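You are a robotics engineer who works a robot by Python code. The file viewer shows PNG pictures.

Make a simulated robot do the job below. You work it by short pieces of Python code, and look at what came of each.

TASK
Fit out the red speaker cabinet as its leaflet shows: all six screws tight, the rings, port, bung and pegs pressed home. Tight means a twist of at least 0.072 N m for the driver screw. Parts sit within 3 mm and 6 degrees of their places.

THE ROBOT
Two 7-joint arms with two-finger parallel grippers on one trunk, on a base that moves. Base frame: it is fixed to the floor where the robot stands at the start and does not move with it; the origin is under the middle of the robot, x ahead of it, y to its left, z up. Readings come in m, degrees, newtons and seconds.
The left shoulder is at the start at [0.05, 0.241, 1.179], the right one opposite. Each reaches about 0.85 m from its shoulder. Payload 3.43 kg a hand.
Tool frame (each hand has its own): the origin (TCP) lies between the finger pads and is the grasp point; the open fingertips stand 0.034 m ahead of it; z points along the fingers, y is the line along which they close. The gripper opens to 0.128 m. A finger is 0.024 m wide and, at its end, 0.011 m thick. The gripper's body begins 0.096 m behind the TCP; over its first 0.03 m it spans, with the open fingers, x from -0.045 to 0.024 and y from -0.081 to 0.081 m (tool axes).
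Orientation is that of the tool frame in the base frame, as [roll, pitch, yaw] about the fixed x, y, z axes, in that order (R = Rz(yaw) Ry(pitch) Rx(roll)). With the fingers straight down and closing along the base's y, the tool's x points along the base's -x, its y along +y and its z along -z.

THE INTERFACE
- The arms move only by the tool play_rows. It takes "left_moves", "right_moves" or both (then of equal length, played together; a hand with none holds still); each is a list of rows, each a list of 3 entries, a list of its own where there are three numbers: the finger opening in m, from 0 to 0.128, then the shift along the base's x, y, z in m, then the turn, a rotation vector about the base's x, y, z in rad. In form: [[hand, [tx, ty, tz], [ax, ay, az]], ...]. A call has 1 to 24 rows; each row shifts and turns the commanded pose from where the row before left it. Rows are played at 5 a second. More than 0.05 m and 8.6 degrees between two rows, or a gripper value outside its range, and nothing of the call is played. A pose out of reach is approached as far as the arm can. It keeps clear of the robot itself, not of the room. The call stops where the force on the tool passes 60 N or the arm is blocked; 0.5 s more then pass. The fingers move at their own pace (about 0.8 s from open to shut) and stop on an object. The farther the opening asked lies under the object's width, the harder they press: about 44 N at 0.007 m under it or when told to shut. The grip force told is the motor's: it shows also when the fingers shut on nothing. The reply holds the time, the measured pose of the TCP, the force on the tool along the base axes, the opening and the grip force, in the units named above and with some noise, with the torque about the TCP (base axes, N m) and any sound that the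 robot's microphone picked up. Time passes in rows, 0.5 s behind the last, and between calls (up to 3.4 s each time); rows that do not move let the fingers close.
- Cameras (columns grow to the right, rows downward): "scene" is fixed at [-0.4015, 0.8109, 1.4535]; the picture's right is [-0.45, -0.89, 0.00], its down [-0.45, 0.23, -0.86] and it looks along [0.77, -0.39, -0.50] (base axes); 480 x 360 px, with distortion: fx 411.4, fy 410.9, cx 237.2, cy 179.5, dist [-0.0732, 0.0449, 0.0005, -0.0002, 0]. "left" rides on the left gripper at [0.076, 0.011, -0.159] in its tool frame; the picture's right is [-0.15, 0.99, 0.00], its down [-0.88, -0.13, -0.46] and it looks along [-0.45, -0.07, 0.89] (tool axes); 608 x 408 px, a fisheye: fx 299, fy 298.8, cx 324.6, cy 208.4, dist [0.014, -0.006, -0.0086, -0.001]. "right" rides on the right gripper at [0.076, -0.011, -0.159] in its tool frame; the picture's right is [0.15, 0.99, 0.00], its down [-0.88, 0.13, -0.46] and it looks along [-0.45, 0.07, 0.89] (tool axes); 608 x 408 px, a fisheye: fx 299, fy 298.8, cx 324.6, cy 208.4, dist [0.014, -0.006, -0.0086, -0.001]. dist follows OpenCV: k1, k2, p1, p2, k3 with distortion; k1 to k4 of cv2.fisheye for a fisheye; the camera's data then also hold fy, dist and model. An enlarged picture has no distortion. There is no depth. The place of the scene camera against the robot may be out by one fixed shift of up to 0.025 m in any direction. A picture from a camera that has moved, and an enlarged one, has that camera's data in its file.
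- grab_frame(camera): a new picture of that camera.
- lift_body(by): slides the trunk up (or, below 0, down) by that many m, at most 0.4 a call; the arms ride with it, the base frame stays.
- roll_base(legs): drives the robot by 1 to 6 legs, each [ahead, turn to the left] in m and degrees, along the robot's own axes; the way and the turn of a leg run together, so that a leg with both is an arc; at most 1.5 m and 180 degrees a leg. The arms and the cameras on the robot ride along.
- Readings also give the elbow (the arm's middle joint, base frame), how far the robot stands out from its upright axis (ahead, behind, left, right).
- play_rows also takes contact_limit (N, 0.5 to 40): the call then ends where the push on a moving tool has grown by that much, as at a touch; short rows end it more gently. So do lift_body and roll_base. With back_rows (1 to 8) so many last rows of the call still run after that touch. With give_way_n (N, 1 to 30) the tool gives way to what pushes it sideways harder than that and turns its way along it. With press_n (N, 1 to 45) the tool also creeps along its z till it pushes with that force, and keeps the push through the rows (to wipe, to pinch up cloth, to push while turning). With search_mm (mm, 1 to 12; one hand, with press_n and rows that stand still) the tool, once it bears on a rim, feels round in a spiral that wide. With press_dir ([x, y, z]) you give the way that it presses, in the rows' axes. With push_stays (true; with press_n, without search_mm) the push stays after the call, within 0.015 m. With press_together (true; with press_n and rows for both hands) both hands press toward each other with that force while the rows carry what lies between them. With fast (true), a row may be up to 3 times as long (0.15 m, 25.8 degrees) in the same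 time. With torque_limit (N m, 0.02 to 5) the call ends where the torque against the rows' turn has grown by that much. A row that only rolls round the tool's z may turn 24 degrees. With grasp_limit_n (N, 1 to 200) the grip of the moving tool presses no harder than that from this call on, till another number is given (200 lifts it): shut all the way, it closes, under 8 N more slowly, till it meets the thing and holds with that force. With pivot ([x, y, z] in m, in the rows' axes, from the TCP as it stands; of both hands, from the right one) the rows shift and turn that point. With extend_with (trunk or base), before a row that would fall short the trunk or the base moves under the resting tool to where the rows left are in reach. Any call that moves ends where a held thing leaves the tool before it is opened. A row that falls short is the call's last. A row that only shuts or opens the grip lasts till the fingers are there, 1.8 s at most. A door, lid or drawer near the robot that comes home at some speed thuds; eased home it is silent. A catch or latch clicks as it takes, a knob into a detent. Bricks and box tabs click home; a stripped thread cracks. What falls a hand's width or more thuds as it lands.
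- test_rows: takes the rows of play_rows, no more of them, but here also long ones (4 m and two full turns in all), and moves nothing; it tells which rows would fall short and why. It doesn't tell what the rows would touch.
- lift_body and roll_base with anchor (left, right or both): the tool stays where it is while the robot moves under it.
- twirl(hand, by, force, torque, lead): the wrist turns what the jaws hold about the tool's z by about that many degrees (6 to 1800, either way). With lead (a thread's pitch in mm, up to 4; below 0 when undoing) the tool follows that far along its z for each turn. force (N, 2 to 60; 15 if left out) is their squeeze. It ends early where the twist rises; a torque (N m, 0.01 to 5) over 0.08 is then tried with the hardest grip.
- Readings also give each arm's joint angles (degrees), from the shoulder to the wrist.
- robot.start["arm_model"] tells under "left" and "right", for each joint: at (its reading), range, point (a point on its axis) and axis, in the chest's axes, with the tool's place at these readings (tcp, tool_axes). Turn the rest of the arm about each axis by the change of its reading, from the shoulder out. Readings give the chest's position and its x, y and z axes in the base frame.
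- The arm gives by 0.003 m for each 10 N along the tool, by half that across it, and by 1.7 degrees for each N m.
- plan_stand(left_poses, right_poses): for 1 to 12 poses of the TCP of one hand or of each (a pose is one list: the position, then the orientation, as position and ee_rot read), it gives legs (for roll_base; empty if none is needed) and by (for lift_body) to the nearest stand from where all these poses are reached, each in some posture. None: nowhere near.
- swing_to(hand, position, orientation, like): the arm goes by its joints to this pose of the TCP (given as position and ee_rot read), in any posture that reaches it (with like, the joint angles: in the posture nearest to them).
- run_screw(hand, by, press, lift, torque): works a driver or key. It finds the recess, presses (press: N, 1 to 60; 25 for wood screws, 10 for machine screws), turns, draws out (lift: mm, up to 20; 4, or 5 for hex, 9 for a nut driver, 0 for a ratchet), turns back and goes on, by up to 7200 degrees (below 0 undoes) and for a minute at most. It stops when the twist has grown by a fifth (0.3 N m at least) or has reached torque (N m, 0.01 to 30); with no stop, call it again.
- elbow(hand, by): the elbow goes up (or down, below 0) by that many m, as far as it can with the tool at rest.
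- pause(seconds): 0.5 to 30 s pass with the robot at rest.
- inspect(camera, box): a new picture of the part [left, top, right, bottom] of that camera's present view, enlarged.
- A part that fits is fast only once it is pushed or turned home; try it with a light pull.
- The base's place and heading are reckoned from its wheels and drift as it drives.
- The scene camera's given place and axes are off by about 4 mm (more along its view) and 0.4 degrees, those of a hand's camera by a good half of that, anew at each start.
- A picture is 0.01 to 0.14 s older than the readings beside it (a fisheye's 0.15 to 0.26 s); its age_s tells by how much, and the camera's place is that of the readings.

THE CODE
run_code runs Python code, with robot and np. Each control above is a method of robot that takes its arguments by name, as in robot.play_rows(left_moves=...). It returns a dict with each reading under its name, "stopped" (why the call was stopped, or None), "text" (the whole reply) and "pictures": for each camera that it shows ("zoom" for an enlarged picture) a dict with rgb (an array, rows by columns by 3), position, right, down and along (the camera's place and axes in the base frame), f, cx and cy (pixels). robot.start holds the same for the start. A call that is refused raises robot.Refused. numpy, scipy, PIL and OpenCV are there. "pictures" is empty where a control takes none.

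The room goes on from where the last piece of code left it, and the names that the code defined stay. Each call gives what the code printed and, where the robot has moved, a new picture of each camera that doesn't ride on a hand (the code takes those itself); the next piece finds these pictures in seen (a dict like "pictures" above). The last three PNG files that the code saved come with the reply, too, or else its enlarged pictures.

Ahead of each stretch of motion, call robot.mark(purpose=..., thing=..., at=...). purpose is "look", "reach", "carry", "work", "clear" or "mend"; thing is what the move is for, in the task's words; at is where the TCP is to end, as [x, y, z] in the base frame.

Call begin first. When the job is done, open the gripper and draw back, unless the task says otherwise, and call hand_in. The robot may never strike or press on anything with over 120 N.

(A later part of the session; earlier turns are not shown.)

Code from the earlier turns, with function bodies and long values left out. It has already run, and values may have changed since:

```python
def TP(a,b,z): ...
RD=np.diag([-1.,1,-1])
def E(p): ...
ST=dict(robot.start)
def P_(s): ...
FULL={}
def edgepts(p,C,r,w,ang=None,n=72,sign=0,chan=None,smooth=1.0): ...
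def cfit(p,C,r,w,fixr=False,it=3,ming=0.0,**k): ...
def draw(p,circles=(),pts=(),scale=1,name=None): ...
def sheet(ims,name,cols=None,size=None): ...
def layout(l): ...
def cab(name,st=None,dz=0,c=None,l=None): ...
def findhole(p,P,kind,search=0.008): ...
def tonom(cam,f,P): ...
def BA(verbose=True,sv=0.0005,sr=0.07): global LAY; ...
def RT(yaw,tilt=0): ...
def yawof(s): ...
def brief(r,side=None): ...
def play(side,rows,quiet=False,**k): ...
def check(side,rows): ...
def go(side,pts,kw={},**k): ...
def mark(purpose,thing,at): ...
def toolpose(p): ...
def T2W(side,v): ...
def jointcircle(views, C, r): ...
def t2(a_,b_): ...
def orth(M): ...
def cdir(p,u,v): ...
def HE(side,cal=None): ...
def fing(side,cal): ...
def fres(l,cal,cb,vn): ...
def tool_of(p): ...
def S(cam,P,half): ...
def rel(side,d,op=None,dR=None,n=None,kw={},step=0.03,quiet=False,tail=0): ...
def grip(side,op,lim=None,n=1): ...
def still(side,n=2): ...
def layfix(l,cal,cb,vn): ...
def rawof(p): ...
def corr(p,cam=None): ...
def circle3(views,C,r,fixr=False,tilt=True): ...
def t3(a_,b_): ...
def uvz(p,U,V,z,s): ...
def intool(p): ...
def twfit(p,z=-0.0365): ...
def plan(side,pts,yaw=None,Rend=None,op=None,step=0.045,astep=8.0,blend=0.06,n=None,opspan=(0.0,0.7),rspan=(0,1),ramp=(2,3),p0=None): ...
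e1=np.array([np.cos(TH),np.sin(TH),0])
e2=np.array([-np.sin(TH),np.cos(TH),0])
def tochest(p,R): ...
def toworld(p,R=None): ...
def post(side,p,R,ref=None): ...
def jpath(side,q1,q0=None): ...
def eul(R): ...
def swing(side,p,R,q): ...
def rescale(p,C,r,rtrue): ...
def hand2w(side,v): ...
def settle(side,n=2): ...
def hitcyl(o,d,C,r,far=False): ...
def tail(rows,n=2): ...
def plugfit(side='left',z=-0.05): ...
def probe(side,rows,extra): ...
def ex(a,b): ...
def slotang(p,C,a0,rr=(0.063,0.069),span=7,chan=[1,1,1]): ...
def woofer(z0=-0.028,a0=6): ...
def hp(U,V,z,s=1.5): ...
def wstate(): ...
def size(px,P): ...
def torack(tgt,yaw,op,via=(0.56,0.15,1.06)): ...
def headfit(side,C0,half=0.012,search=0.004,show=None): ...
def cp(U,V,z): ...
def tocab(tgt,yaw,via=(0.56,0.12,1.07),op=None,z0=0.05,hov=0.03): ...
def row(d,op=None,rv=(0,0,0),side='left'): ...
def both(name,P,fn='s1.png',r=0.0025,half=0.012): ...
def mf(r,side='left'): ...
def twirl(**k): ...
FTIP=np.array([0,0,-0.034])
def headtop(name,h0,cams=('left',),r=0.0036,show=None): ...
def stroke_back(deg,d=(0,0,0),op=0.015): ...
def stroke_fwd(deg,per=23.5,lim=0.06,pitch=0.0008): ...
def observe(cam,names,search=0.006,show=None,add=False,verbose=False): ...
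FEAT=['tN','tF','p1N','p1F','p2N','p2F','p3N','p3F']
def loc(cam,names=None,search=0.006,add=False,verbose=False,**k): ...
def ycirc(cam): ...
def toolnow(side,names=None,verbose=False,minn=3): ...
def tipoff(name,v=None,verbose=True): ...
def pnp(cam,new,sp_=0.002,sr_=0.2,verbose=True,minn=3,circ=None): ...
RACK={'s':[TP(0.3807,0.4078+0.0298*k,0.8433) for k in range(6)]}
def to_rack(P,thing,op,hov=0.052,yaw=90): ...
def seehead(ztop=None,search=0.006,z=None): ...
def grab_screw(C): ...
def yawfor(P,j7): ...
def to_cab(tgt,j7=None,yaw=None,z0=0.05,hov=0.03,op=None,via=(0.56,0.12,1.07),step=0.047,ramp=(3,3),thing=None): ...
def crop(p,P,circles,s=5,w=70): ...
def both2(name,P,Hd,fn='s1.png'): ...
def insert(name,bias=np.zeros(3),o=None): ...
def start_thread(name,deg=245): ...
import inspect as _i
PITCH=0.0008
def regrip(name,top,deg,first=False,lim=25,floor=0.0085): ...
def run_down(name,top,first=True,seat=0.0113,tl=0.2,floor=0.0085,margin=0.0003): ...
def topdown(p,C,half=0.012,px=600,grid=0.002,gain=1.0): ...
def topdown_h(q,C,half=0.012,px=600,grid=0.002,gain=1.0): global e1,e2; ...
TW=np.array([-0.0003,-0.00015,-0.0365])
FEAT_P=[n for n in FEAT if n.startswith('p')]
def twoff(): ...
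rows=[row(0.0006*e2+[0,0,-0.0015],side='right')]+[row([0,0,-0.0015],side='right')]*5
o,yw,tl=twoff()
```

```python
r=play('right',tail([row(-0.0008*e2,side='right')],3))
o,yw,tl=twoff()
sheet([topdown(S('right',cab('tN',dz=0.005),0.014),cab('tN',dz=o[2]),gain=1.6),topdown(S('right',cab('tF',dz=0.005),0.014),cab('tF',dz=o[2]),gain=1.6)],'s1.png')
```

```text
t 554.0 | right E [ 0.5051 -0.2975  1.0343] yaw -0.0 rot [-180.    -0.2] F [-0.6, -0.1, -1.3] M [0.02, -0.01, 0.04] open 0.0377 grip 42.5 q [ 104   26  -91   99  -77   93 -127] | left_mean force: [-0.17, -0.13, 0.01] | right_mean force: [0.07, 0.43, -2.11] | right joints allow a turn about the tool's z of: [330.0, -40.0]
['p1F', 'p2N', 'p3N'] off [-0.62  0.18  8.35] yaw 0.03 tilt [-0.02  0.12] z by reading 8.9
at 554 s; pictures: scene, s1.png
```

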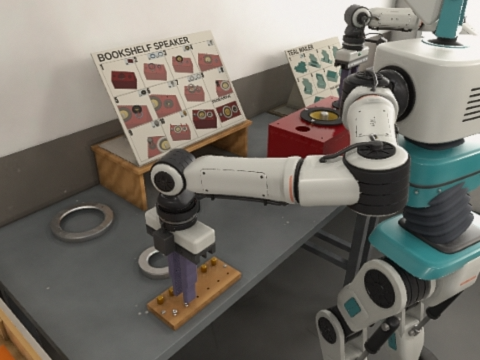

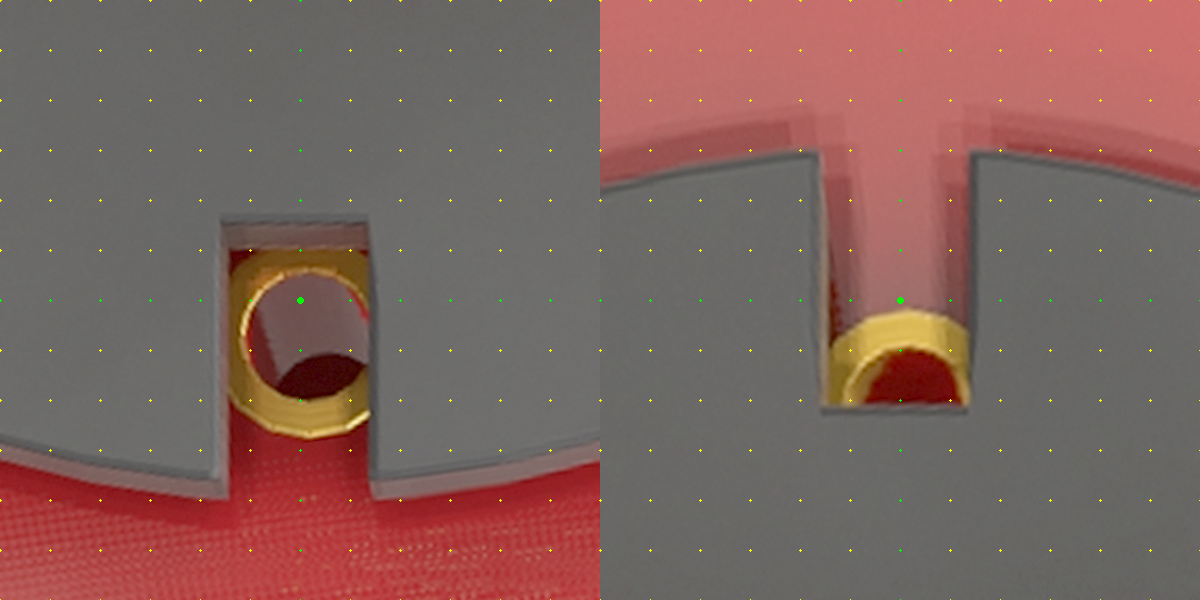

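```python
park=TP(0.375,-0.555,1.14)
mark('clear','tweeter',park)
p0=P_('right')
rows=plan('right',[p0+[0,0,0.075],park],yaw=-28,op=0.052,step=0.04,blend=0.04,ramp=(3,3),rspan=(0.2,1))
rows=[row([0,0,0],op=0.052,side='right')]*3+rows
assert check('right',rows)
r=play('right',tail(rows,3))
print(loc('right',names=FEAT_P,verbose=True))
sheet([topdown(S('right',cab('tN',dz=0.005),0.014),cab('tN',dz=0.0073),gain=1.6),topdown(S('right',cab('tF',dz=0.005),0.014),cab('tF',dz=0.0073),gain=1.6)],'s1.png')
draw(S('right',cab('T',dz=0.005),0.06),[(cab('T',dz=0.0073),0.044)],name='s2.png')
```

```text
t 558.2 | right E [ 0.3755 -0.5572  1.1383] yaw -27.9 rot [-179.9    0.3] F [-0.7, -0.9, 0.4] M [-0.01, 0.02, -0.03] open 0.0518 grip 0.1 q [ 120   66  -92  101  -73  113 -135] | left_mean force: [-0.1, 0.13, 0.08] | right_mean force: [-0.2, -0.19, 0.21] | right joints allow a turn about the tool's z of: [310.0, -30.0]
p2N [-0.8 -4.3] r 3.28 res 0.04 fr 1.00 sc 115 [160.  45.  44.] True
p2F [-1.3 -4.5] r 3.31 res 0.04 fr 1.00 sc 103 [143.  52.  50.] True
p3N [-1.  -3.7] r 3.32 res 0.04 fr 1.00 sc 116 [164.  45.  44.] True
p3F [-1.4 -3.9] r 3.34 res 0.03 fr 1.00 sc 112 [153.  53.  51.] True
right ['p2N', 'p2F', 'p3N', 'p3F'] circ False dt [0.6 2.3 1. ] dr [0.08 0.12 0.15] res 0.2
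['p2N', 'p2F', 'p3N', 'p3F']
at 558 s; pictures: scene, s1.png, s2.png
```

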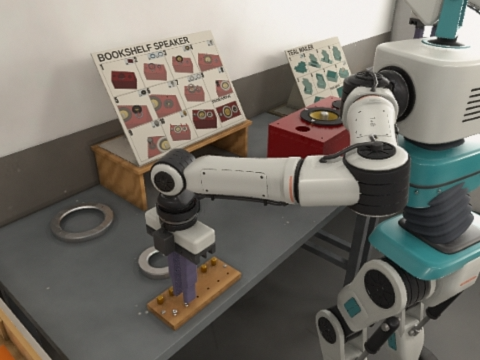

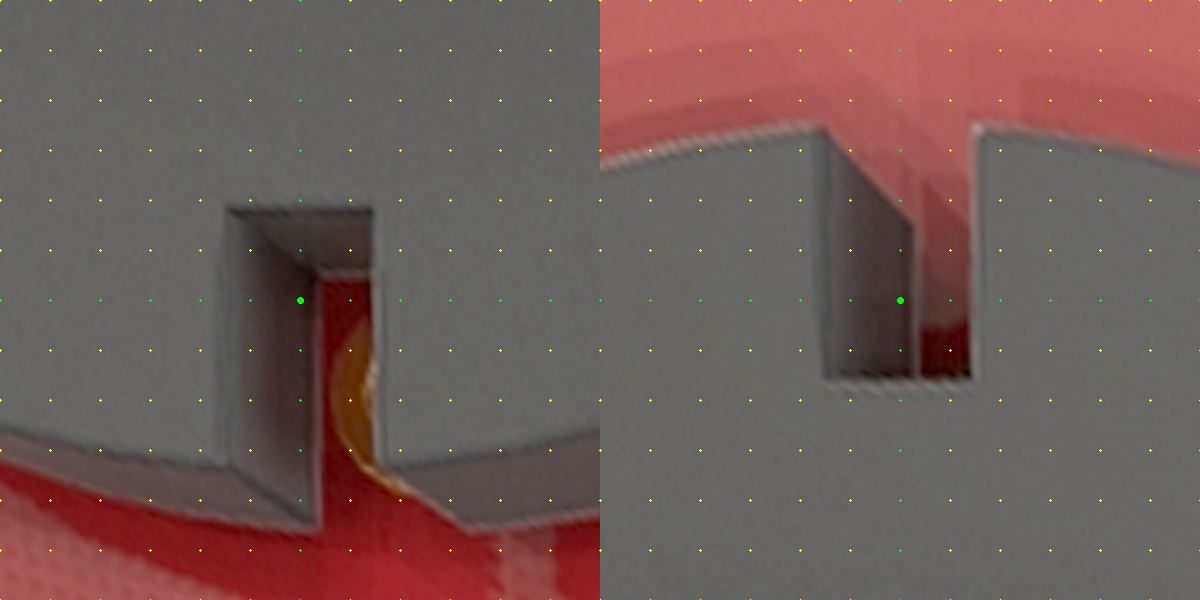

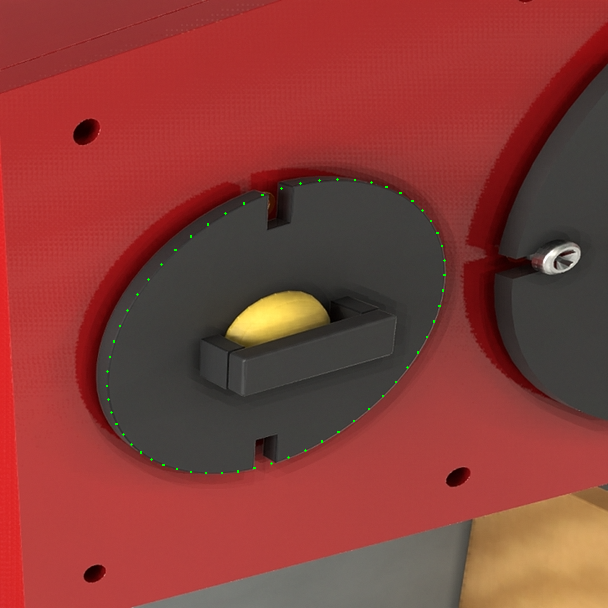

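```python
for i in range(4):
    r=robot.grab_frame(camera='scene'); print({k:v for k,v in r.items() if k not in('pictures','text')})
print(r['text'])
```

```text
{'stopped': None, 'taken': ''}
{'stopped': None, 'taken': ''}
{'stopped': None, 'taken': ''}
{'stopped': None, 'taken': ''}
taken
at 558 s; pictures: none, as the robot has not moved
```

```python
FEAT=list(FEAT_P)
mark('reach','driver screw',RACK['s'][4]+[0,0,0.029])
FULL.clear(); C,sc,q=seehead(0.8433); print(C,sc)
d=hand2w('left',[C[0],C[1],0]); d[2]=C[2]+0.0295; rel('left',d,n=3,tail=2)
C,sc,q=seehead(0.8433,0.004); print(C,sc); a=draw(q,[(C,0.0036)],name='s2.png')
assert sc>0.5 and np.hypot(*C[:2])<0.003
C1=grab_screw(C); print(C1)
name='tN'
mark('carry','driver screw',cab(name,dz=0.056))
r=play('left',[row([0,0,0.003]),row([0,0,0.005]),row([0,0,0.007])],contact_limit=8)
assert not r['stopped']
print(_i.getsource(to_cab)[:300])
```

```text
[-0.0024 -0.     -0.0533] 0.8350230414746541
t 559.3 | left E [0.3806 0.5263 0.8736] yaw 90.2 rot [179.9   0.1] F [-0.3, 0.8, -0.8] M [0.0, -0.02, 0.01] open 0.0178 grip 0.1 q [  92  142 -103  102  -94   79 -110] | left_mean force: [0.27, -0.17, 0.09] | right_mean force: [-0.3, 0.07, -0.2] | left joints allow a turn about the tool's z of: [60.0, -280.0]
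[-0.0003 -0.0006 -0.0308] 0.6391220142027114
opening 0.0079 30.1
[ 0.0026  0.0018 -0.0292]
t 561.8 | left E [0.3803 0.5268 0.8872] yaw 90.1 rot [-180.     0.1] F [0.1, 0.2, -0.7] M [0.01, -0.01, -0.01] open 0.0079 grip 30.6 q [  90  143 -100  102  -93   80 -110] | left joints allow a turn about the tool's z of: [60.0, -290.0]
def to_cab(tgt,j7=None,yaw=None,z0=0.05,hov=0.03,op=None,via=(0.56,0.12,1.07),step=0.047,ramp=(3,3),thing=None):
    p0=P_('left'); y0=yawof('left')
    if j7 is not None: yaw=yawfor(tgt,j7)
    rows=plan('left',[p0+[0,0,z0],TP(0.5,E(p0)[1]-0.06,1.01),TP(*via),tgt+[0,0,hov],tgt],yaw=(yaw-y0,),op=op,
at 562 s; pictures: scene, s2.png
```

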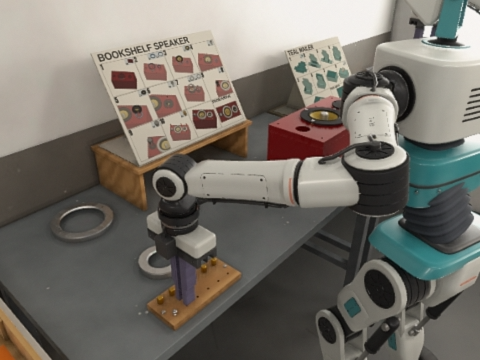

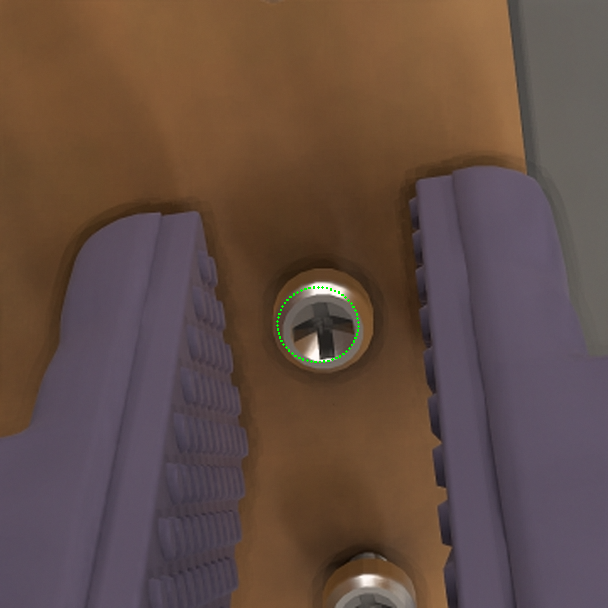

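```python
loc('right')
W=cab('W')+0.00125*e1-0.0007*e2
p=S('right',W+[0,0,0.02],0.04)
a=draw(p,[(W+[0,0,h],0.010) for h in (0.02,0.03,0.04)])
p=S('right',cab('T',dz=0.015),0.04)
T_=cab('T')
b=draw(p,[(T_+[0,0,0.0073],0.013)],pts=[T_+s*0.005*e1+t*0.0195*e2+[0,0,h] for s in(-1,1) for t in (-1,1) for h in (0.0073,0.02,0.025)])
sheet([a,b],'s1.png')
```

```text
at 562 s; pictures: s1.png
```

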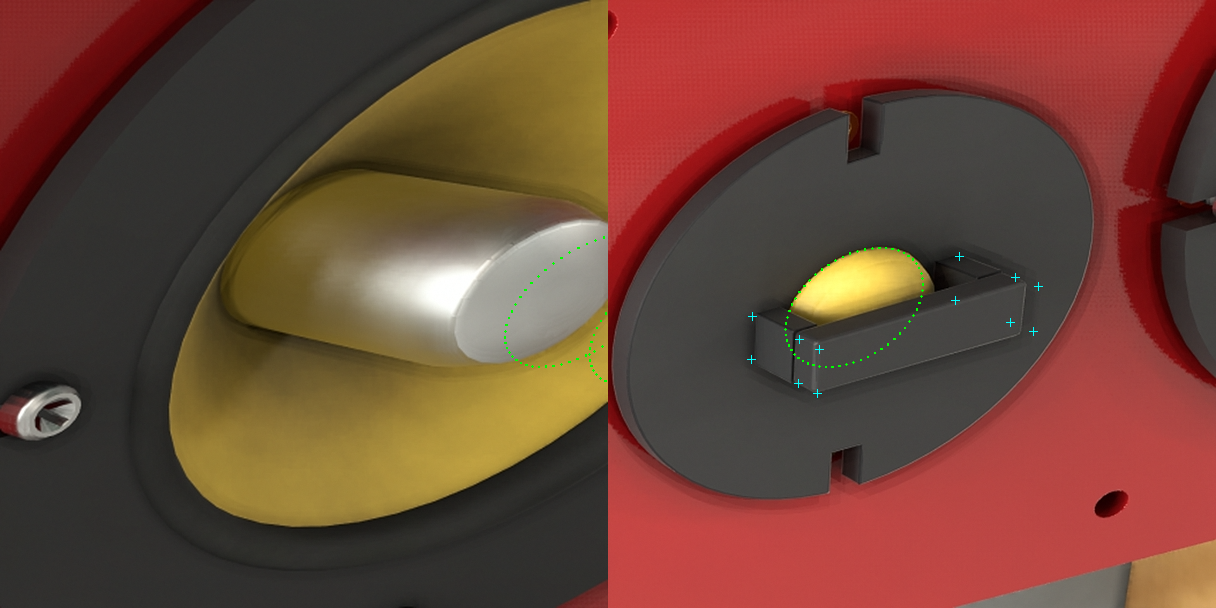

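```python
to_cab(cab(name,dz=0.057),j7=120,z0=0.04,hov=0.035)
C,sc,q=seehead(z=-0.030,search=0.003); print(C,sc)
TIP=np.array([C[0],0.0,-0.030-0.0144])
tp,tR=toolnow('left',verbose=True)
Hd=tp+tR@RD@np.array([TIP[0],TIP[1],-0.030]); Pt=tp+tR@RD@TIP
both2(name,Pt,Hd)
tipoff(name)
```

```text
t 567.1 | left E [ 0.4683 -0.2974  1.0458] yaw -165.1 rot [-179.9    0. ] F [-0.6, -0.8, -0.4] M [-0.03, 0.0, -0.01] open 0.0079 grip 31.3 q [104  -3 -87  80 -77  94 120] | left joints allow a turn about the tool's z of: [290.0, -70.0]
[ 0.0009 -0.0006 -0.03  ] 0.7076976464000271
left ['p1F', 'p2N', 'p2F', 'p3N', 'p3F'] circ False dt [ 2.1  0.3 -1. ] dr [0.   0.04 0.09] res 0.2
left ['p1F', 'p2N', 'p2F', 'p3N', 'p3F'] circ False dt [ 2.1  0.3 -1. ] dr [0.   0.04 0.09] res 0.2
   off [ 0.4   0.83 12.55] tilt [ 0.01 -0.01] z by reading 12.9
at 568 s; pictures: scene, s1.png
```

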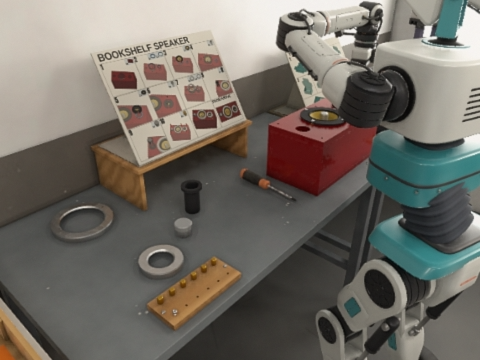

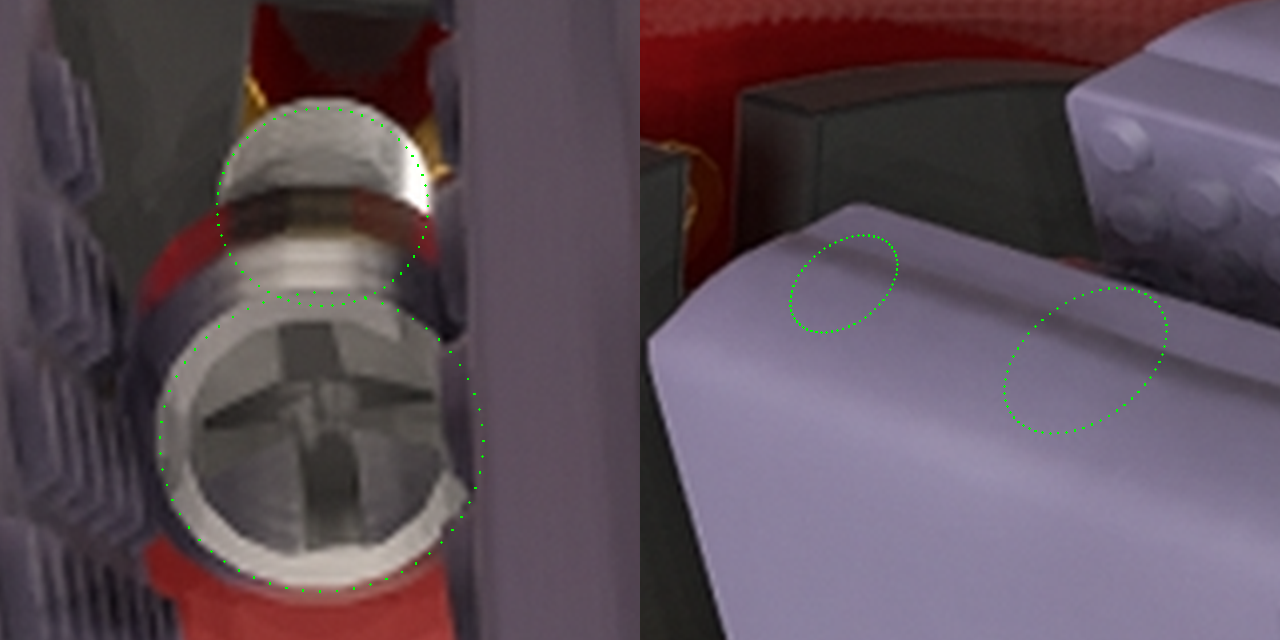

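```python
TIP=np.array([0.0007,0.0,-0.0444])
def insert(name,aim=np.zeros(3),z1=0.0105):
    mark('work','driver screw',cab(name,dz=0.043))
    o=tipoff(name)-aim
    play('left',tail([row([-o[0],-o[1],z1-o[2]])],3),quiet=True)
    o=tipoff(name)-aim
    if np.hypot(*o[:2])>0.0009:
        play('left',tail([row([-o[0]*0.8,-o[1]*0.8,0])],3),quiet=True); o=tipoff(name)-aim
    rows=[row([-o[0]*0.5,-o[1]*0.5,-0.0005])]+[row([0,0,-0.0015])]*8
    r=play('left',tail(rows,2),contact_limit=3.5)
    return tipoff(name)
o=insert(name)
tp,tR=toolnow('left'); Hd=tp+tR@RD@np.array([TIP[0],TIP[1],-0.030])
pl=S('left',Hd,0.012); draw(pl,[(Hd,0.0036),(cab(name,dz=Hd[2]-cab(name)[2]),0.0036)],name='s1.png')
print('head',(Hd[2]-cab(name)[2])*1000)
```

```text
left ['p1F', 'p2N', 'p2F', 'p3N', 'p3F'] circ False dt [ 2.1  0.3 -1. ] dr [0.   0.04 0.09] res 0.2
   off [ 0.59  0.88 12.55] tilt [ 0.01 -0.01] z by reading 12.9
left ['p1F', 'p2N', 'p2F', 'p3N', 'p3F'] circ False dt [ 0.4  1.8 -0. ] dr [-0.1  -0.04  0.09] res 0.4
   off [ 0.86 -0.35 10.19] tilt [-0.01 -0.01] z by reading 11.1
left ['p1F', 'p2N', 'p2F', 'p3N', 'p3F'] circ False dt [ 0.9 -0.1 -1. ] dr [-0.08 -0.04  0.  ] res 0.3
   off [ 0.25  0.48 10.07] tilt [-0.03 -0.  ] z by reading 9.5
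t 571.9 | left E [ 0.4678 -0.2974  1.0344] yaw -165.2 rot [180.   0.] F [-0.5, 0.2, 0.4] M [-0.02, 0.02, -0.02] open 0.0079 grip 30.2 q [103  -3 -88  81 -78  93 120] | left joints allow a turn about the tool's z of: [290.0, -50.0] | stopped in row 10 (left hand): the force on the tool changed by as much as was asked; the commanded pose now lies on the row's line, as far along as the tool got | STOPPED: stopped in row 10 (left hand): the force on the tool changed by as much as was asked; the commanded pose now lies on the row's line, as far along as the tool got
left ['p1F', 'p2N', 'p2F', 'p3N', 'p3F'] circ False dt [ 1.6  1.9 -0.4] dr [-0.   -0.01  0.19] res 0.5
   off [-0.13 -0.    0.57] tilt [ 0.05 -0.01] z by reading 1.1
head 14.968683618245105
at 572 s; pictures: scene, s1.png
```

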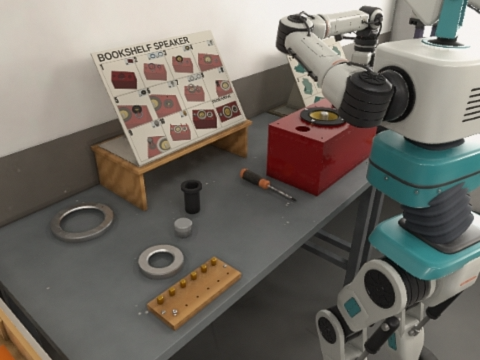

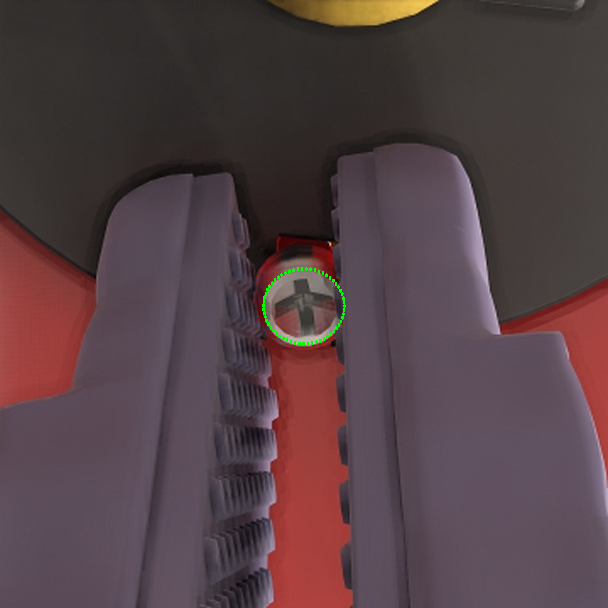

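```python
F=start_thread(name)
try:
    o=tipoff(name); print(headtop(name,0.015,show='s2.png'))
except RuntimeError as e: print(e)
loc('right'); draw(S('right',cab('T',dz=0.005),0.06),[(cab('T',dz=0.0073),0.044)],name='s1.png')
```

```text
pull [-0.37 -0.79 -2.36] dz 0.0 j7 -123.9
left ['p1F', 'p2F', 'p3N'] circ True dt [-0.1  1.6 -0.5] dr [0.01 0.05 0.06] res 1.7
   off [0.12 0.01 0.15] tilt [-0.18  0.06] z by reading -0.4
[0.0148]
at 576 s; pictures: scene, s2.png, s1.png
```

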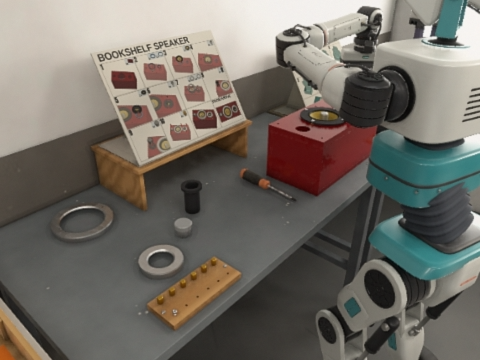

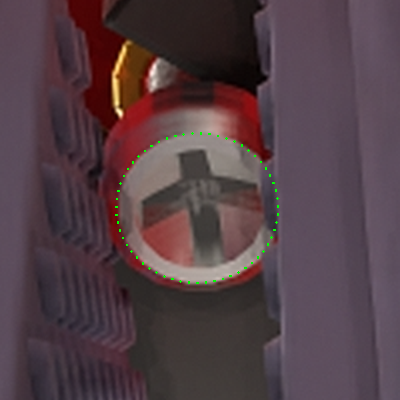

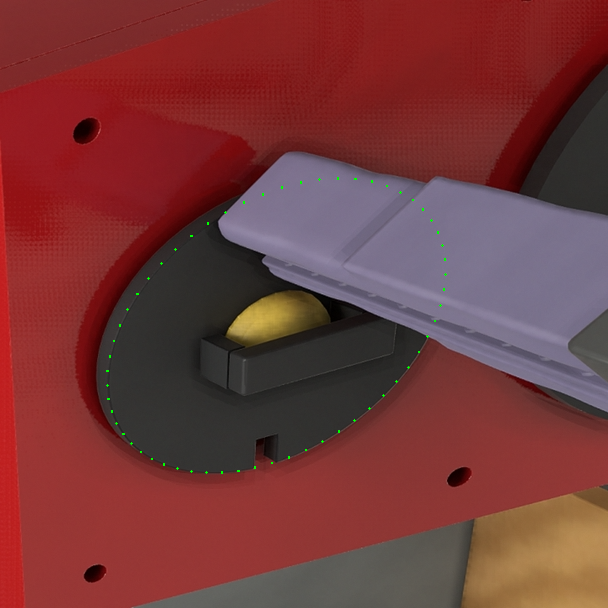

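```python
mark('clear','driver screw',cab(name,dz=0.09))
play('left',[row([0,0,0],op=0.017)],quiet=True)
print(ST['left_opening'])
to_rack(RACK['s'][5],'driver screw',0.018)
C,sc,q=seehead(0.8433); print(C,sc); a=draw(q,[(C,0.0036)],name='s2.png')
loc('right'); draw(S('right',cab('T',dz=0.005),0.06),[(cab('T',dz=0.0073),0.044),(cab('tN',dz=0.0148),0.0036)],name='s1.png')
```

```text
0.017
t 582.3 | left E [0.381  0.557  0.8941] yaw 89.7 rot [-180.    -0.5] F [0.9, 0.3, 0.7] M [-0.03, 0.01, 0.02] open 0.0181 grip 0.0 q [  92  140  -99   94  -92   83 -116] | left joints allow a turn about the tool's z of: [50.0, -290.0]
[-0.0009  0.0014 -0.0509] 0.9059907834101382
at 583 s; pictures: scene, s2.png, s1.png
```

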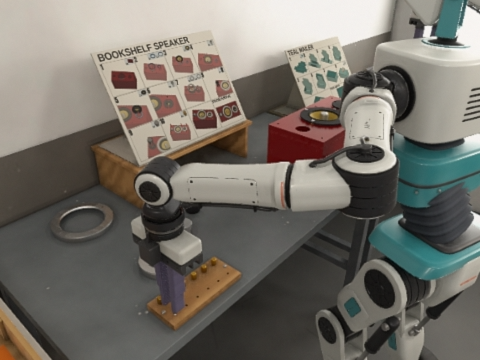

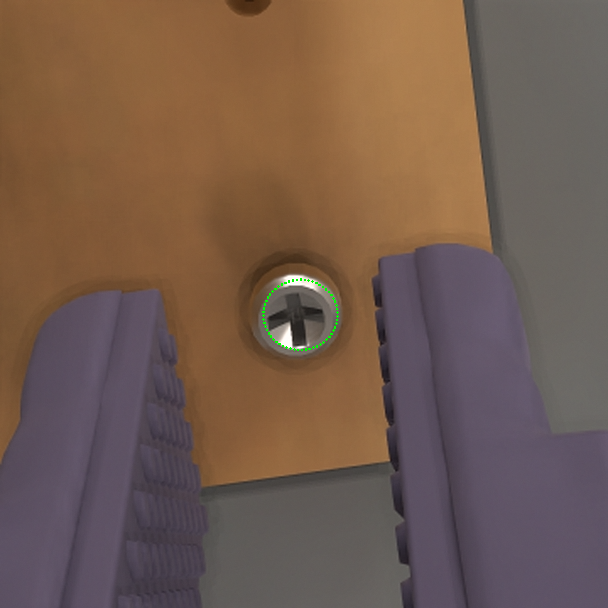

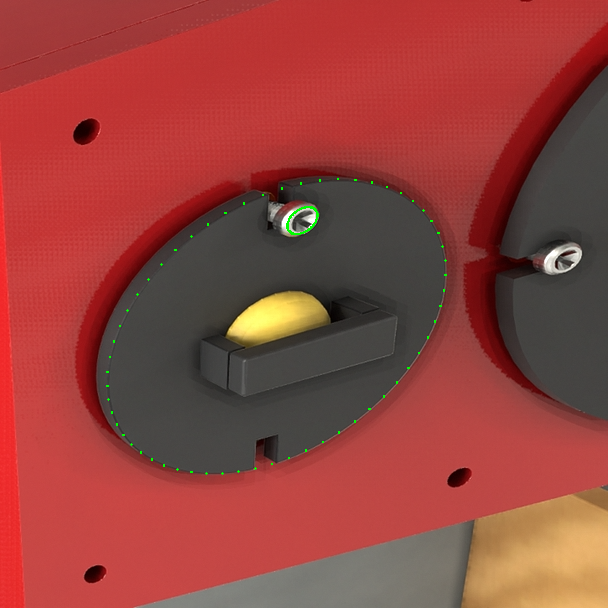

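```python
d=hand2w('left',[C[0]+0.0003,C[1]-0.0003,0]); d[2]=C[2]+0.0295; rel('left',d,n=3,tail=2)
C,sc,q=seehead(0.8433,0.004); print(C,sc); a=draw(q,[(C,0.0036)],name='s2.png')
assert sc>0.45 and np.hypot(*C[:2])<0.003
zh=C[2]-min(0,C[2]+0.0295)*0.8
C1=grab_screw(C); print(C1,zh)
name='tF'
mark('carry','driver screw',cab(name,dz=0.056))
r=play('left',[row([0,0,0.003]),row([0,0,0.005]),row([0,0,0.007])],contact_limit=8)
assert not r['stopped']
to_cab(cab(name,dz=0.057),j7=120,z0=0.04,hov=0.035)
C,sc,q=seehead(z=zh,search=0.003); print(C,sc)
TIP=np.array([C[0],0.0,zh-0.0144])
tp,tR=toolnow('left',verbose=True)
Hd=tp+tR@RD@np.array([TIP[0],TIP[1],zh]); Pt=tp+tR@RD@TIP
both2(name,Pt,Hd)
tipoff(name)
```

```text
t 583.8 | left E [0.3795 0.558  0.8731] yaw 89.7 rot [-180.    -0.5] F [0.5, -0.4, -0.1] M [-0.03, -0.01, -0.02] open 0.0181 grip 0.0 q [  94  140 -103   94  -93   80 -116] | left_mean force: [-0.06, 0.62, 0.26] | right_mean force: [0.15, 0.22, -0.15] | left joints allow a turn about the tool's z of: [50.0, -290.0]
[-0.0018 -0.0005 -0.0295] 0.7572627501613944
opening 0.0078 29.0
[ 0.0004 -0.0001 -0.0301] -0.029503257178883045
t 586.2 | left E [0.3817 0.5554 0.8892] yaw 89.8 rot [-180.    -0.5] F [-0.2, -0.7, 0.0] M [0.03, -0.03, 0.02] open 0.0078 grip 28.9 q [  92  140 -100   95  -92   82 -115] | left joints allow a turn about the tool's z of: [50.0, -290.0]
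t 591.5 | left E [ 0.5403 -0.2957  1.0429] yaw -151.0 rot [179.9   0.2] F [-0.2, -0.3, -0.6] M [-0.01, -0.01, 0.02] open 0.0078 grip 28.7 q [101  -1 -87  70 -80  96 121] | left joints allow a turn about the tool's z of: [290.0, -50.0]
[ 0.0002 -0.     -0.0295] 0.7080981147443619
left ['p1N', 'p1F', 'p2N', 'p2F', 'p3F'] circ False dt [1.5 0.7 0.3] dr [-0.05 -0.07  0.18] res 0.2
left ['p1N', 'p1F', 'p2N', 'p2F', 'p3F'] circ False dt [1.4 0.7 0.3] dr [-0.05 -0.08  0.17] res 0.3
   off [-1.28  2.95 10.8 ] tilt [-0.3   0.22] z by reading 10.4
at 592 s; pictures: scene, s2.png, s1.png
```

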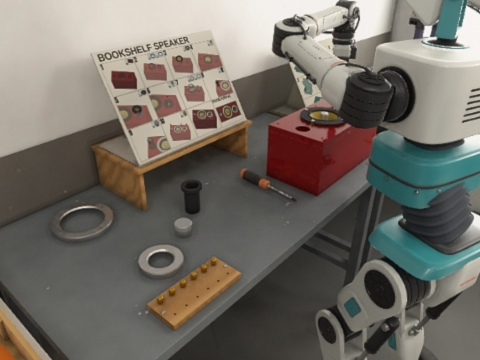

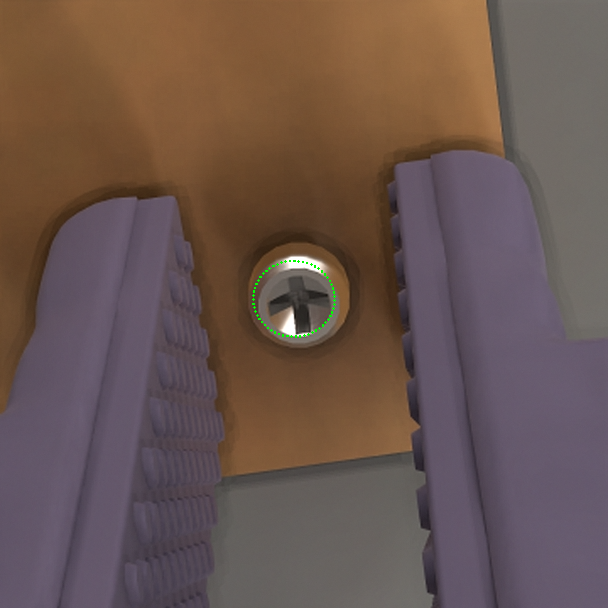

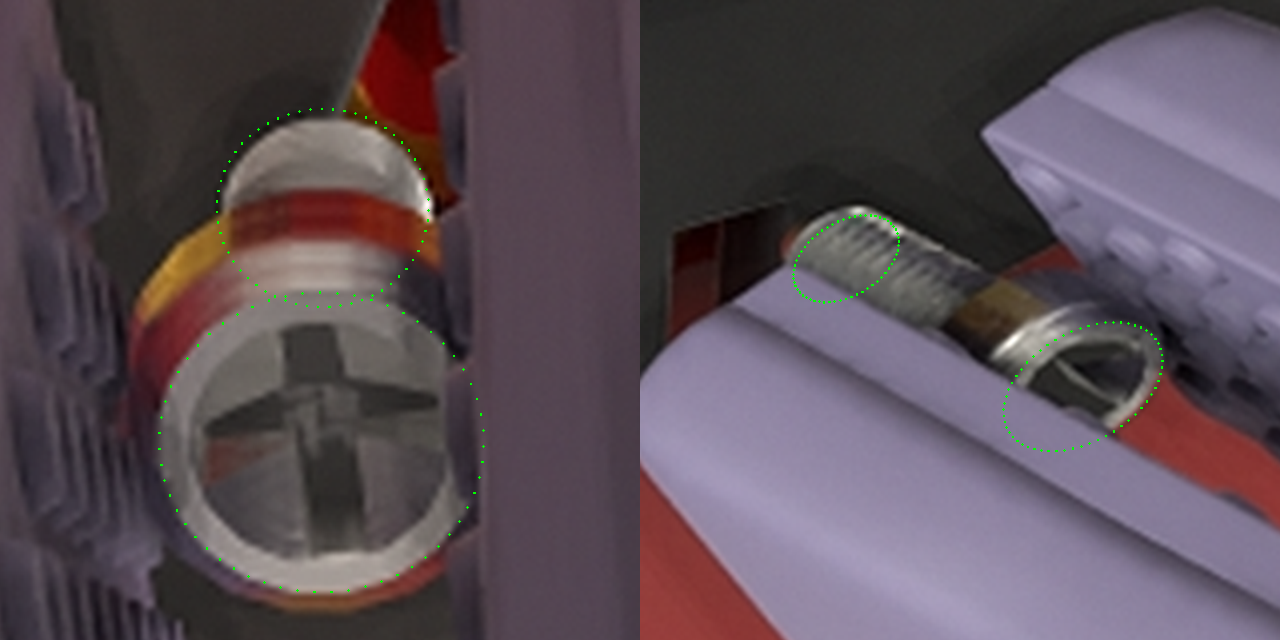

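```python
TIP=np.array([0.0007,0.0,-0.0444])
o=insert(name)
tp,tR=toolnow('left'); Hd=tp+tR@RD@np.array([TIP[0],TIP[1],-0.030]); Pt=tp+tR@RD@TIP
both2(name,Pt,Hd)
assert np.hypot(*o[:2])<0.0012 and o[2]<0.0025
F=start_thread(name)
try:
    o=tipoff(name); print(headtop(name,0.015,show='s2.png'))
except RuntimeError as e: print(e)
```

```text
left ['p1N', 'p1F', 'p2N', 'p2F', 'p3F'] circ False dt [1.4 0.7 0.3] dr [-0.05 -0.08  0.17] res 0.3
   off [-1.75  2.69 10.31] tilt [-0.3   0.22] z by reading 9.9
left ['p1N', 'p1F', 'p2N', 'p2F', 'p3F'] circ False dt [-0.3  2.3 -0.1] dr [-0.04  0.06  0.19] res 0.5
   off [ 0.38 -0.63 11.31] tilt [-0.32  0.27] z by reading 11.2
t 595.2 | left E [ 0.5409 -0.2977  1.0343] yaw -151.0 rot [179.9   0.3] F [-1.1, 0.5, 3.1] M [0.04, 0.05, 0.0] open 0.0078 grip 29.2 q [100  -2 -87  69 -81  96 121] | left_mean force: [-1.38, 0.61, 2.85] | right_mean force: [0.6, -0.32, -0.31] | left joints allow a turn about the tool's z of: [290.0, -50.0]
left ['p1N', 'p1F', 'p2N', 'p2F', 'p3F'] circ False dt [ 0.1  0.4 -0.3] dr [-0.06  0.13  0.1 ] res 0.6
   off [-0.28 -0.19  0.72] tilt [-0.33  0.29] z by reading 1.0
pull [-2.25  1.13  0.3 ] dz 0.0 j7 -123.8
left ['p1F', 'p2F', 'p3N'] circ True dt [-0.7  1.8 -0.2] dr [-0.05  0.03  0.07] res 1.2
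   off [ 0.32 -0.09  0.12] tilt [-0.06 -0.22] z by reading -0.2
[0.0148]
at 600 s; pictures: scene, s1.png, s2.png
```

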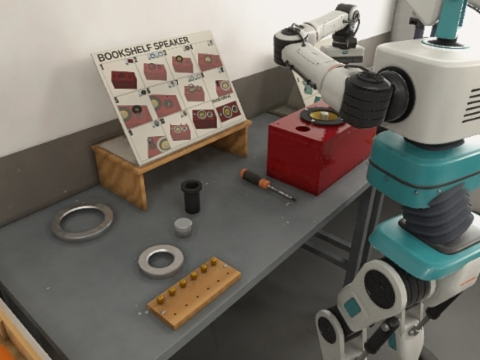

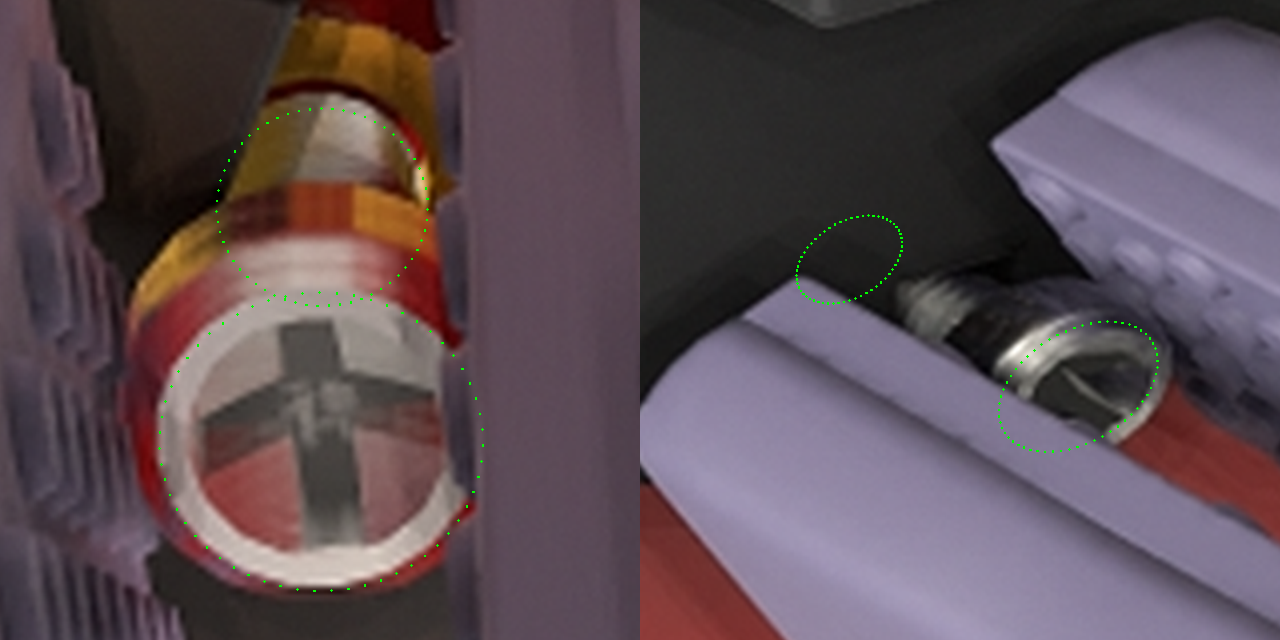

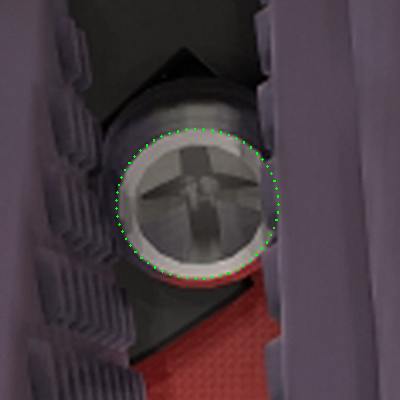

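```python
r=play('left',tail([row([0,0,0.0013])],3),quiet=True); F=mf(r); print(F); o=tipoff(name)
assert F[2]<-1.5
top=run_down(name,0.0148); print(top)
o=tipoff(name,v=FTIP); print(headtop(name,top,show='s2.png'))
loc('right'); draw(S('right',cab('T',dz=0.005),0.06),[(cab('T',dz=0.0073),0.044)],name='s1.png')
```

```text
[-1.75  2.51 -3.46]
left ['p1F', 'p2F', 'p3N'] circ True dt [-0.5  2.  -0.4] dr [ 0.06  0.05 -0.04] res 1.1
   off [ 0.33 -0.06  0.14] tilt [ 0.07 -0.23] z by reading -0.2
  off [ 0.8 -0.6 13.2] head 14.8 est 14.8 grip 0.0078 turned 246 F [0.7, 2.5, 0.1] 
  off [ 0.3  0.2 11.5] head 14.3 est 14.3 grip 0.0079 turned 245 F [1.1, 2.6, 0.3] 
  off [ 0.  -0.6 11.1] head 13.7 est 13.7 grip 0.0077 turned 245 F [1.8, 1.5, -0.8] 
  off [-0.5 -0.5  9.9] head 13.2 est 13.2 grip 0.0079 turned 245 F [2.9, 1.1, -0.6] 
  off [-0.7 -0.2  9.7] head 12.6 est 12.6 grip 0.0077 turned 245 F [3.5, 0.9, 0.5] 
  off [-0.1  0.1  9.1] head 12.3 est 12.1 grip 0.0081 turned 210 F [0.8, 0.5, 1.8] 
0.01173521421137096
left ['p2F', 'p3N'] circ True dt [-0.6 -0.3 -0.2] dr [ 0.29 -0.3   0.15] res 1.8
   off [-0.19  0.02  8.97] tilt [-0.03 -0.46] z by reading 8.0
[0.011]
at 644 s; pictures: scene, s2.png, s1.png
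```

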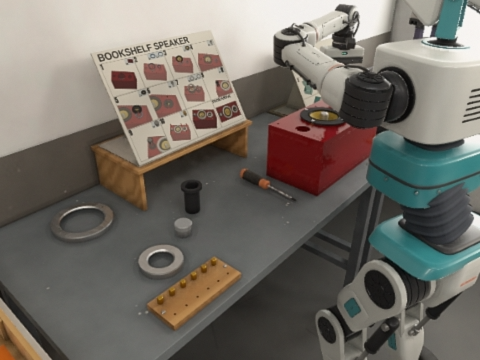

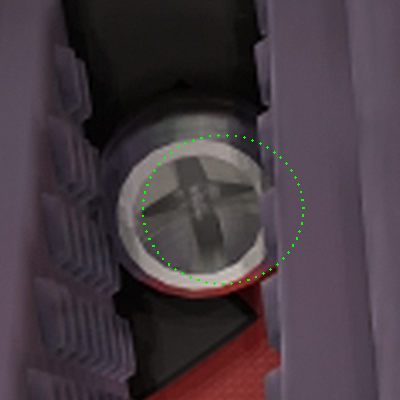

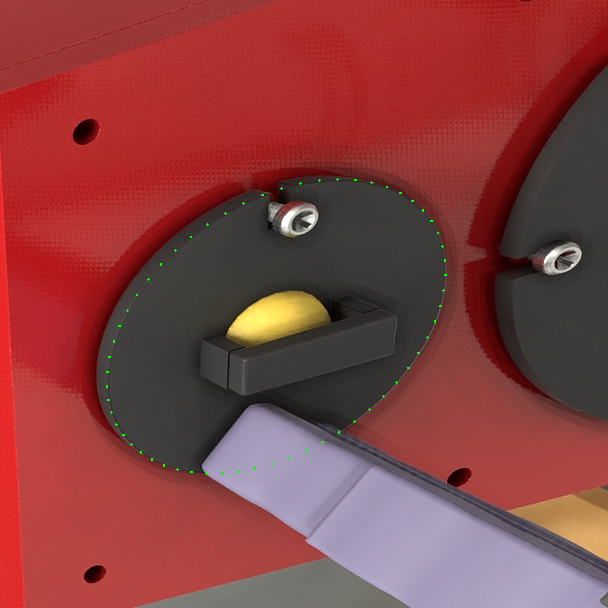

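```python
def tighten(name,top,tl=0.12,lim=30):
    top=regrip(name,top,121-ST['left_joint angles'][6],lim=lim,floor=0.0083); print()
    while True:
        q0=ST['left_joint angles'][6]; n=int(min(22,(q0+126)/6))
        if n<3: return top,False
        r=play('left',tail([row([0,0,-PITCH*6/360],rv=(0,0,-np.radians(6))) for i in range(n)],2),torque_limit=tl,quiet=True)
        deg=q0-ST['left_joint angles'][6]; top-=deg/360*PITCH
        print('turned %.0f'%deg,'F',ST['left_ft_force'],'M',ST['left_moment'],'grip',ST['left_grip_force'],r['stopped'] or '')
        if r['stopped']: return top,True
top,ok=tighten(name,0.01175); print(top,ok)
M=[]
for i in range(4):
    settle('left',1); M.append(ST['left_moment'])
print(np.array(M),np.mean(M,0))
o=tipoff(name,v=FTIP); print(headtop(name,0.0113,show='s2.png'))
```

```text
off [-0.4 -0.1  8.6] head 11.7 est 11.8 grip 0.0080 
turned 132 F [1.9, 2.9, 1.4] M [0.1, -0.03, 0.01] grip 24.9 
turned 19 F [-0.5, 0.4, -0.2] M [0.0, -0.08, 0.03] grip 24.9 stopped in row 5 (left hand): the torque grew by the amount asked; the commanded pose is now the measured one
0.0113682425908428 True
[[ 0.    0.01  0.04]
 [ 0.04 -0.01  0.03]
 [ 0.02  0.01 -0.01]
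 [-0.02  0.06  0.  ]] [0.01   0.0175 0.015 ]
left ['p2N', 'p3N', 'p3F'] circ False dt [ 0.2  0.6 -0.7] dr [0.08 0.07 0.15] res 0.1
   off [-0.1  -0.1   8.71] tilt [ 0.35 -0.52] z by reading 8.0
[0.01]
at 658 s; pictures: scene, s2.png
```

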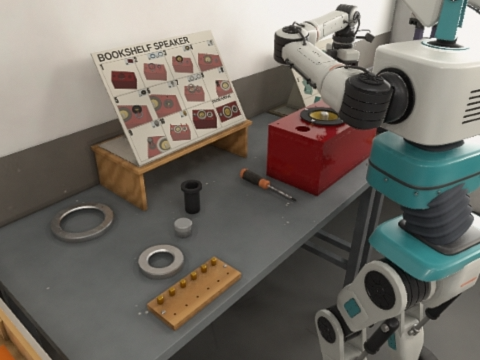

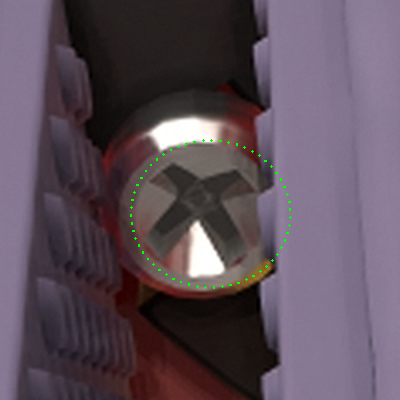

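```python
def crossang():
    p=S('left',T2W('left',[0,0,0.031]),0.012); return p
p_a=crossang(); q0=ST['left_joint angles'][6]
r=play('left',tail([row([0,0,0],rv=(0,0,-np.radians(2.5)))]*2,2),quiet=True); M=[ST['left_moment']]
for i in range(3):
    settle('left',1); M.append(ST['left_moment'])
print(np.array(M),np.mean(M,0),q0-ST['left_joint angles'][6],ST['left_ft_force'])
p_b=crossang()
sheet([draw(x,[],scale=2).crop((408,408,808,808)) for x in (p_a,p_b)],'s1.png')
```

```text
[[-0.03  0.01  0.01]
 [ 0.    0.   -0.03]
 [-0.01 -0.04  0.03]
 [-0.02 -0.06 -0.02]] [-0.015  -0.0225 -0.0025] 4.800000000000001 [-0.3, -0.7, 0.8]
at 663 s; pictures: scene, s1.png
```

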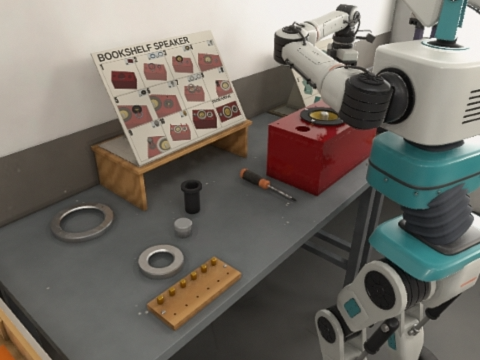

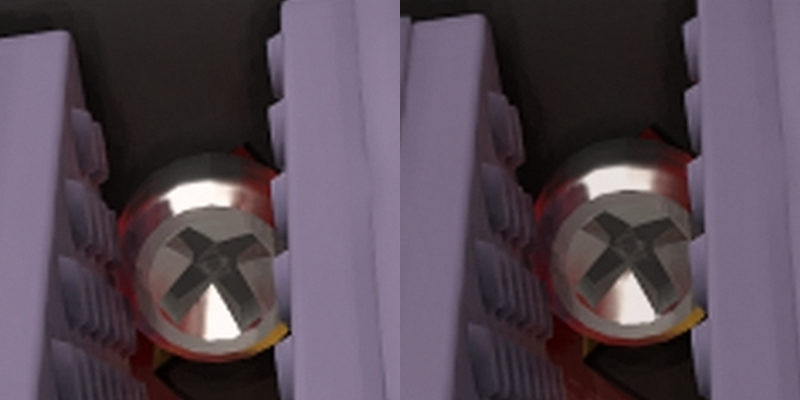

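```python
q0=ST['left_joint angles'][6]
r=play('left',tail([row([0,0,0],rv=(0,0,-np.radians(4)))]*14,2),torque_limit=0.12)
print('turned',q0-ST['left_joint angles'][6])
settle('left',2); p_c=crossang()
sheet([draw(x,[],scale=2).crop((408,408,808,808)) for x in (p_b,p_c)],'s1.png')
```

```text
t 670.1 | left E [ 0.5405 -0.2985  1.031 ] yaw 21.3 rot [-179.7    0.4] F [-0.3, -0.3, 0.7] M [-0.02, 0.04, -0.03] open 0.0081 grip 24.8 q [ 98  -2 -83  69 -86  99 -66] | left joints allow a turn about the tool's z of: [100.0, -240.0] | stopped in row 10 (left hand): the torque grew by the amount asked; the commanded pose is now the measured one | STOPPED: stopped in row 10 (left hand): the torque grew by the amount asked; the commanded pose is now the measured one
turned 31.6
at 671 s; pictures: scene, s1.png
```

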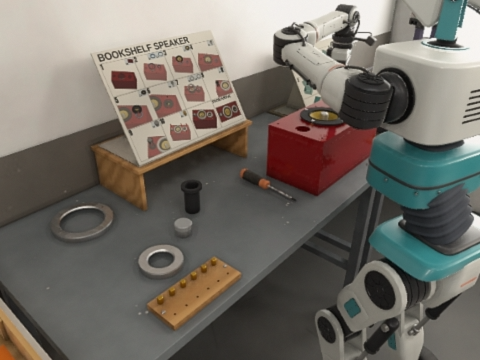

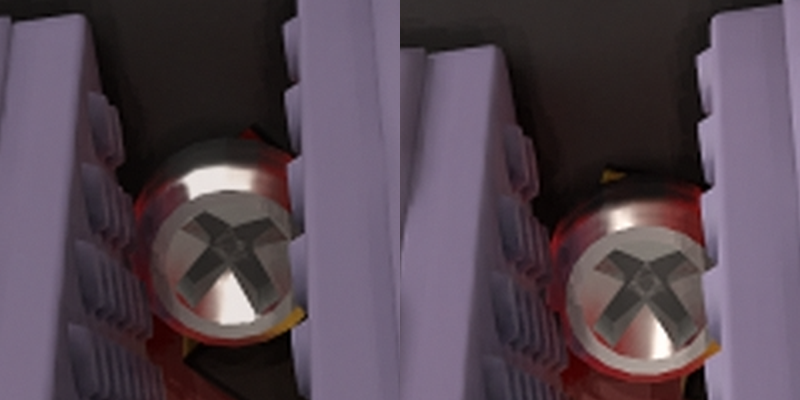

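```python
def feel(n=6,deg=3.0,rows=2,lim=0.2):
    out=[]
    for i in range(n):
        r=play('left',[row([0,0,0],rv=(0,0,-np.radians(deg)))]*rows,quiet=True)
        out.append((ST['time'],ST['left_joint angles'][6],ST['left_moment'][2],ST['left_ft_force'][2],ST['left_grip_force']))
        if r['stopped'] or 'crack' in r['text'] or np.mean([o[2] for o in out[-2:]])>lim: print(r['text'][-300:]); break
    return np.array(out)
print(feel())
settle('left',3); p_d=crossang()
sheet([draw(x,[],scale=2).crop((408,408,808,808)) for x in (p_c,p_d)],'s1.png')
```

```text
[[ 671.4   -72.3     0.05    1.4    23.3 ]
 [ 672.1   -78.1     0.03    0.6    23.1 ]
 [ 672.9   -84.2     0.05   -0.4    23.8 ]
 [ 673.6   -90.4     0.04   -0.9    23.5 ]
 [ 674.2   -96.1     0.05    2.5    23.  ]
 [ 674.9  -102.2     0.02    0.8    23.6 ]]
at 676 s; pictures: scene, s1.png
```

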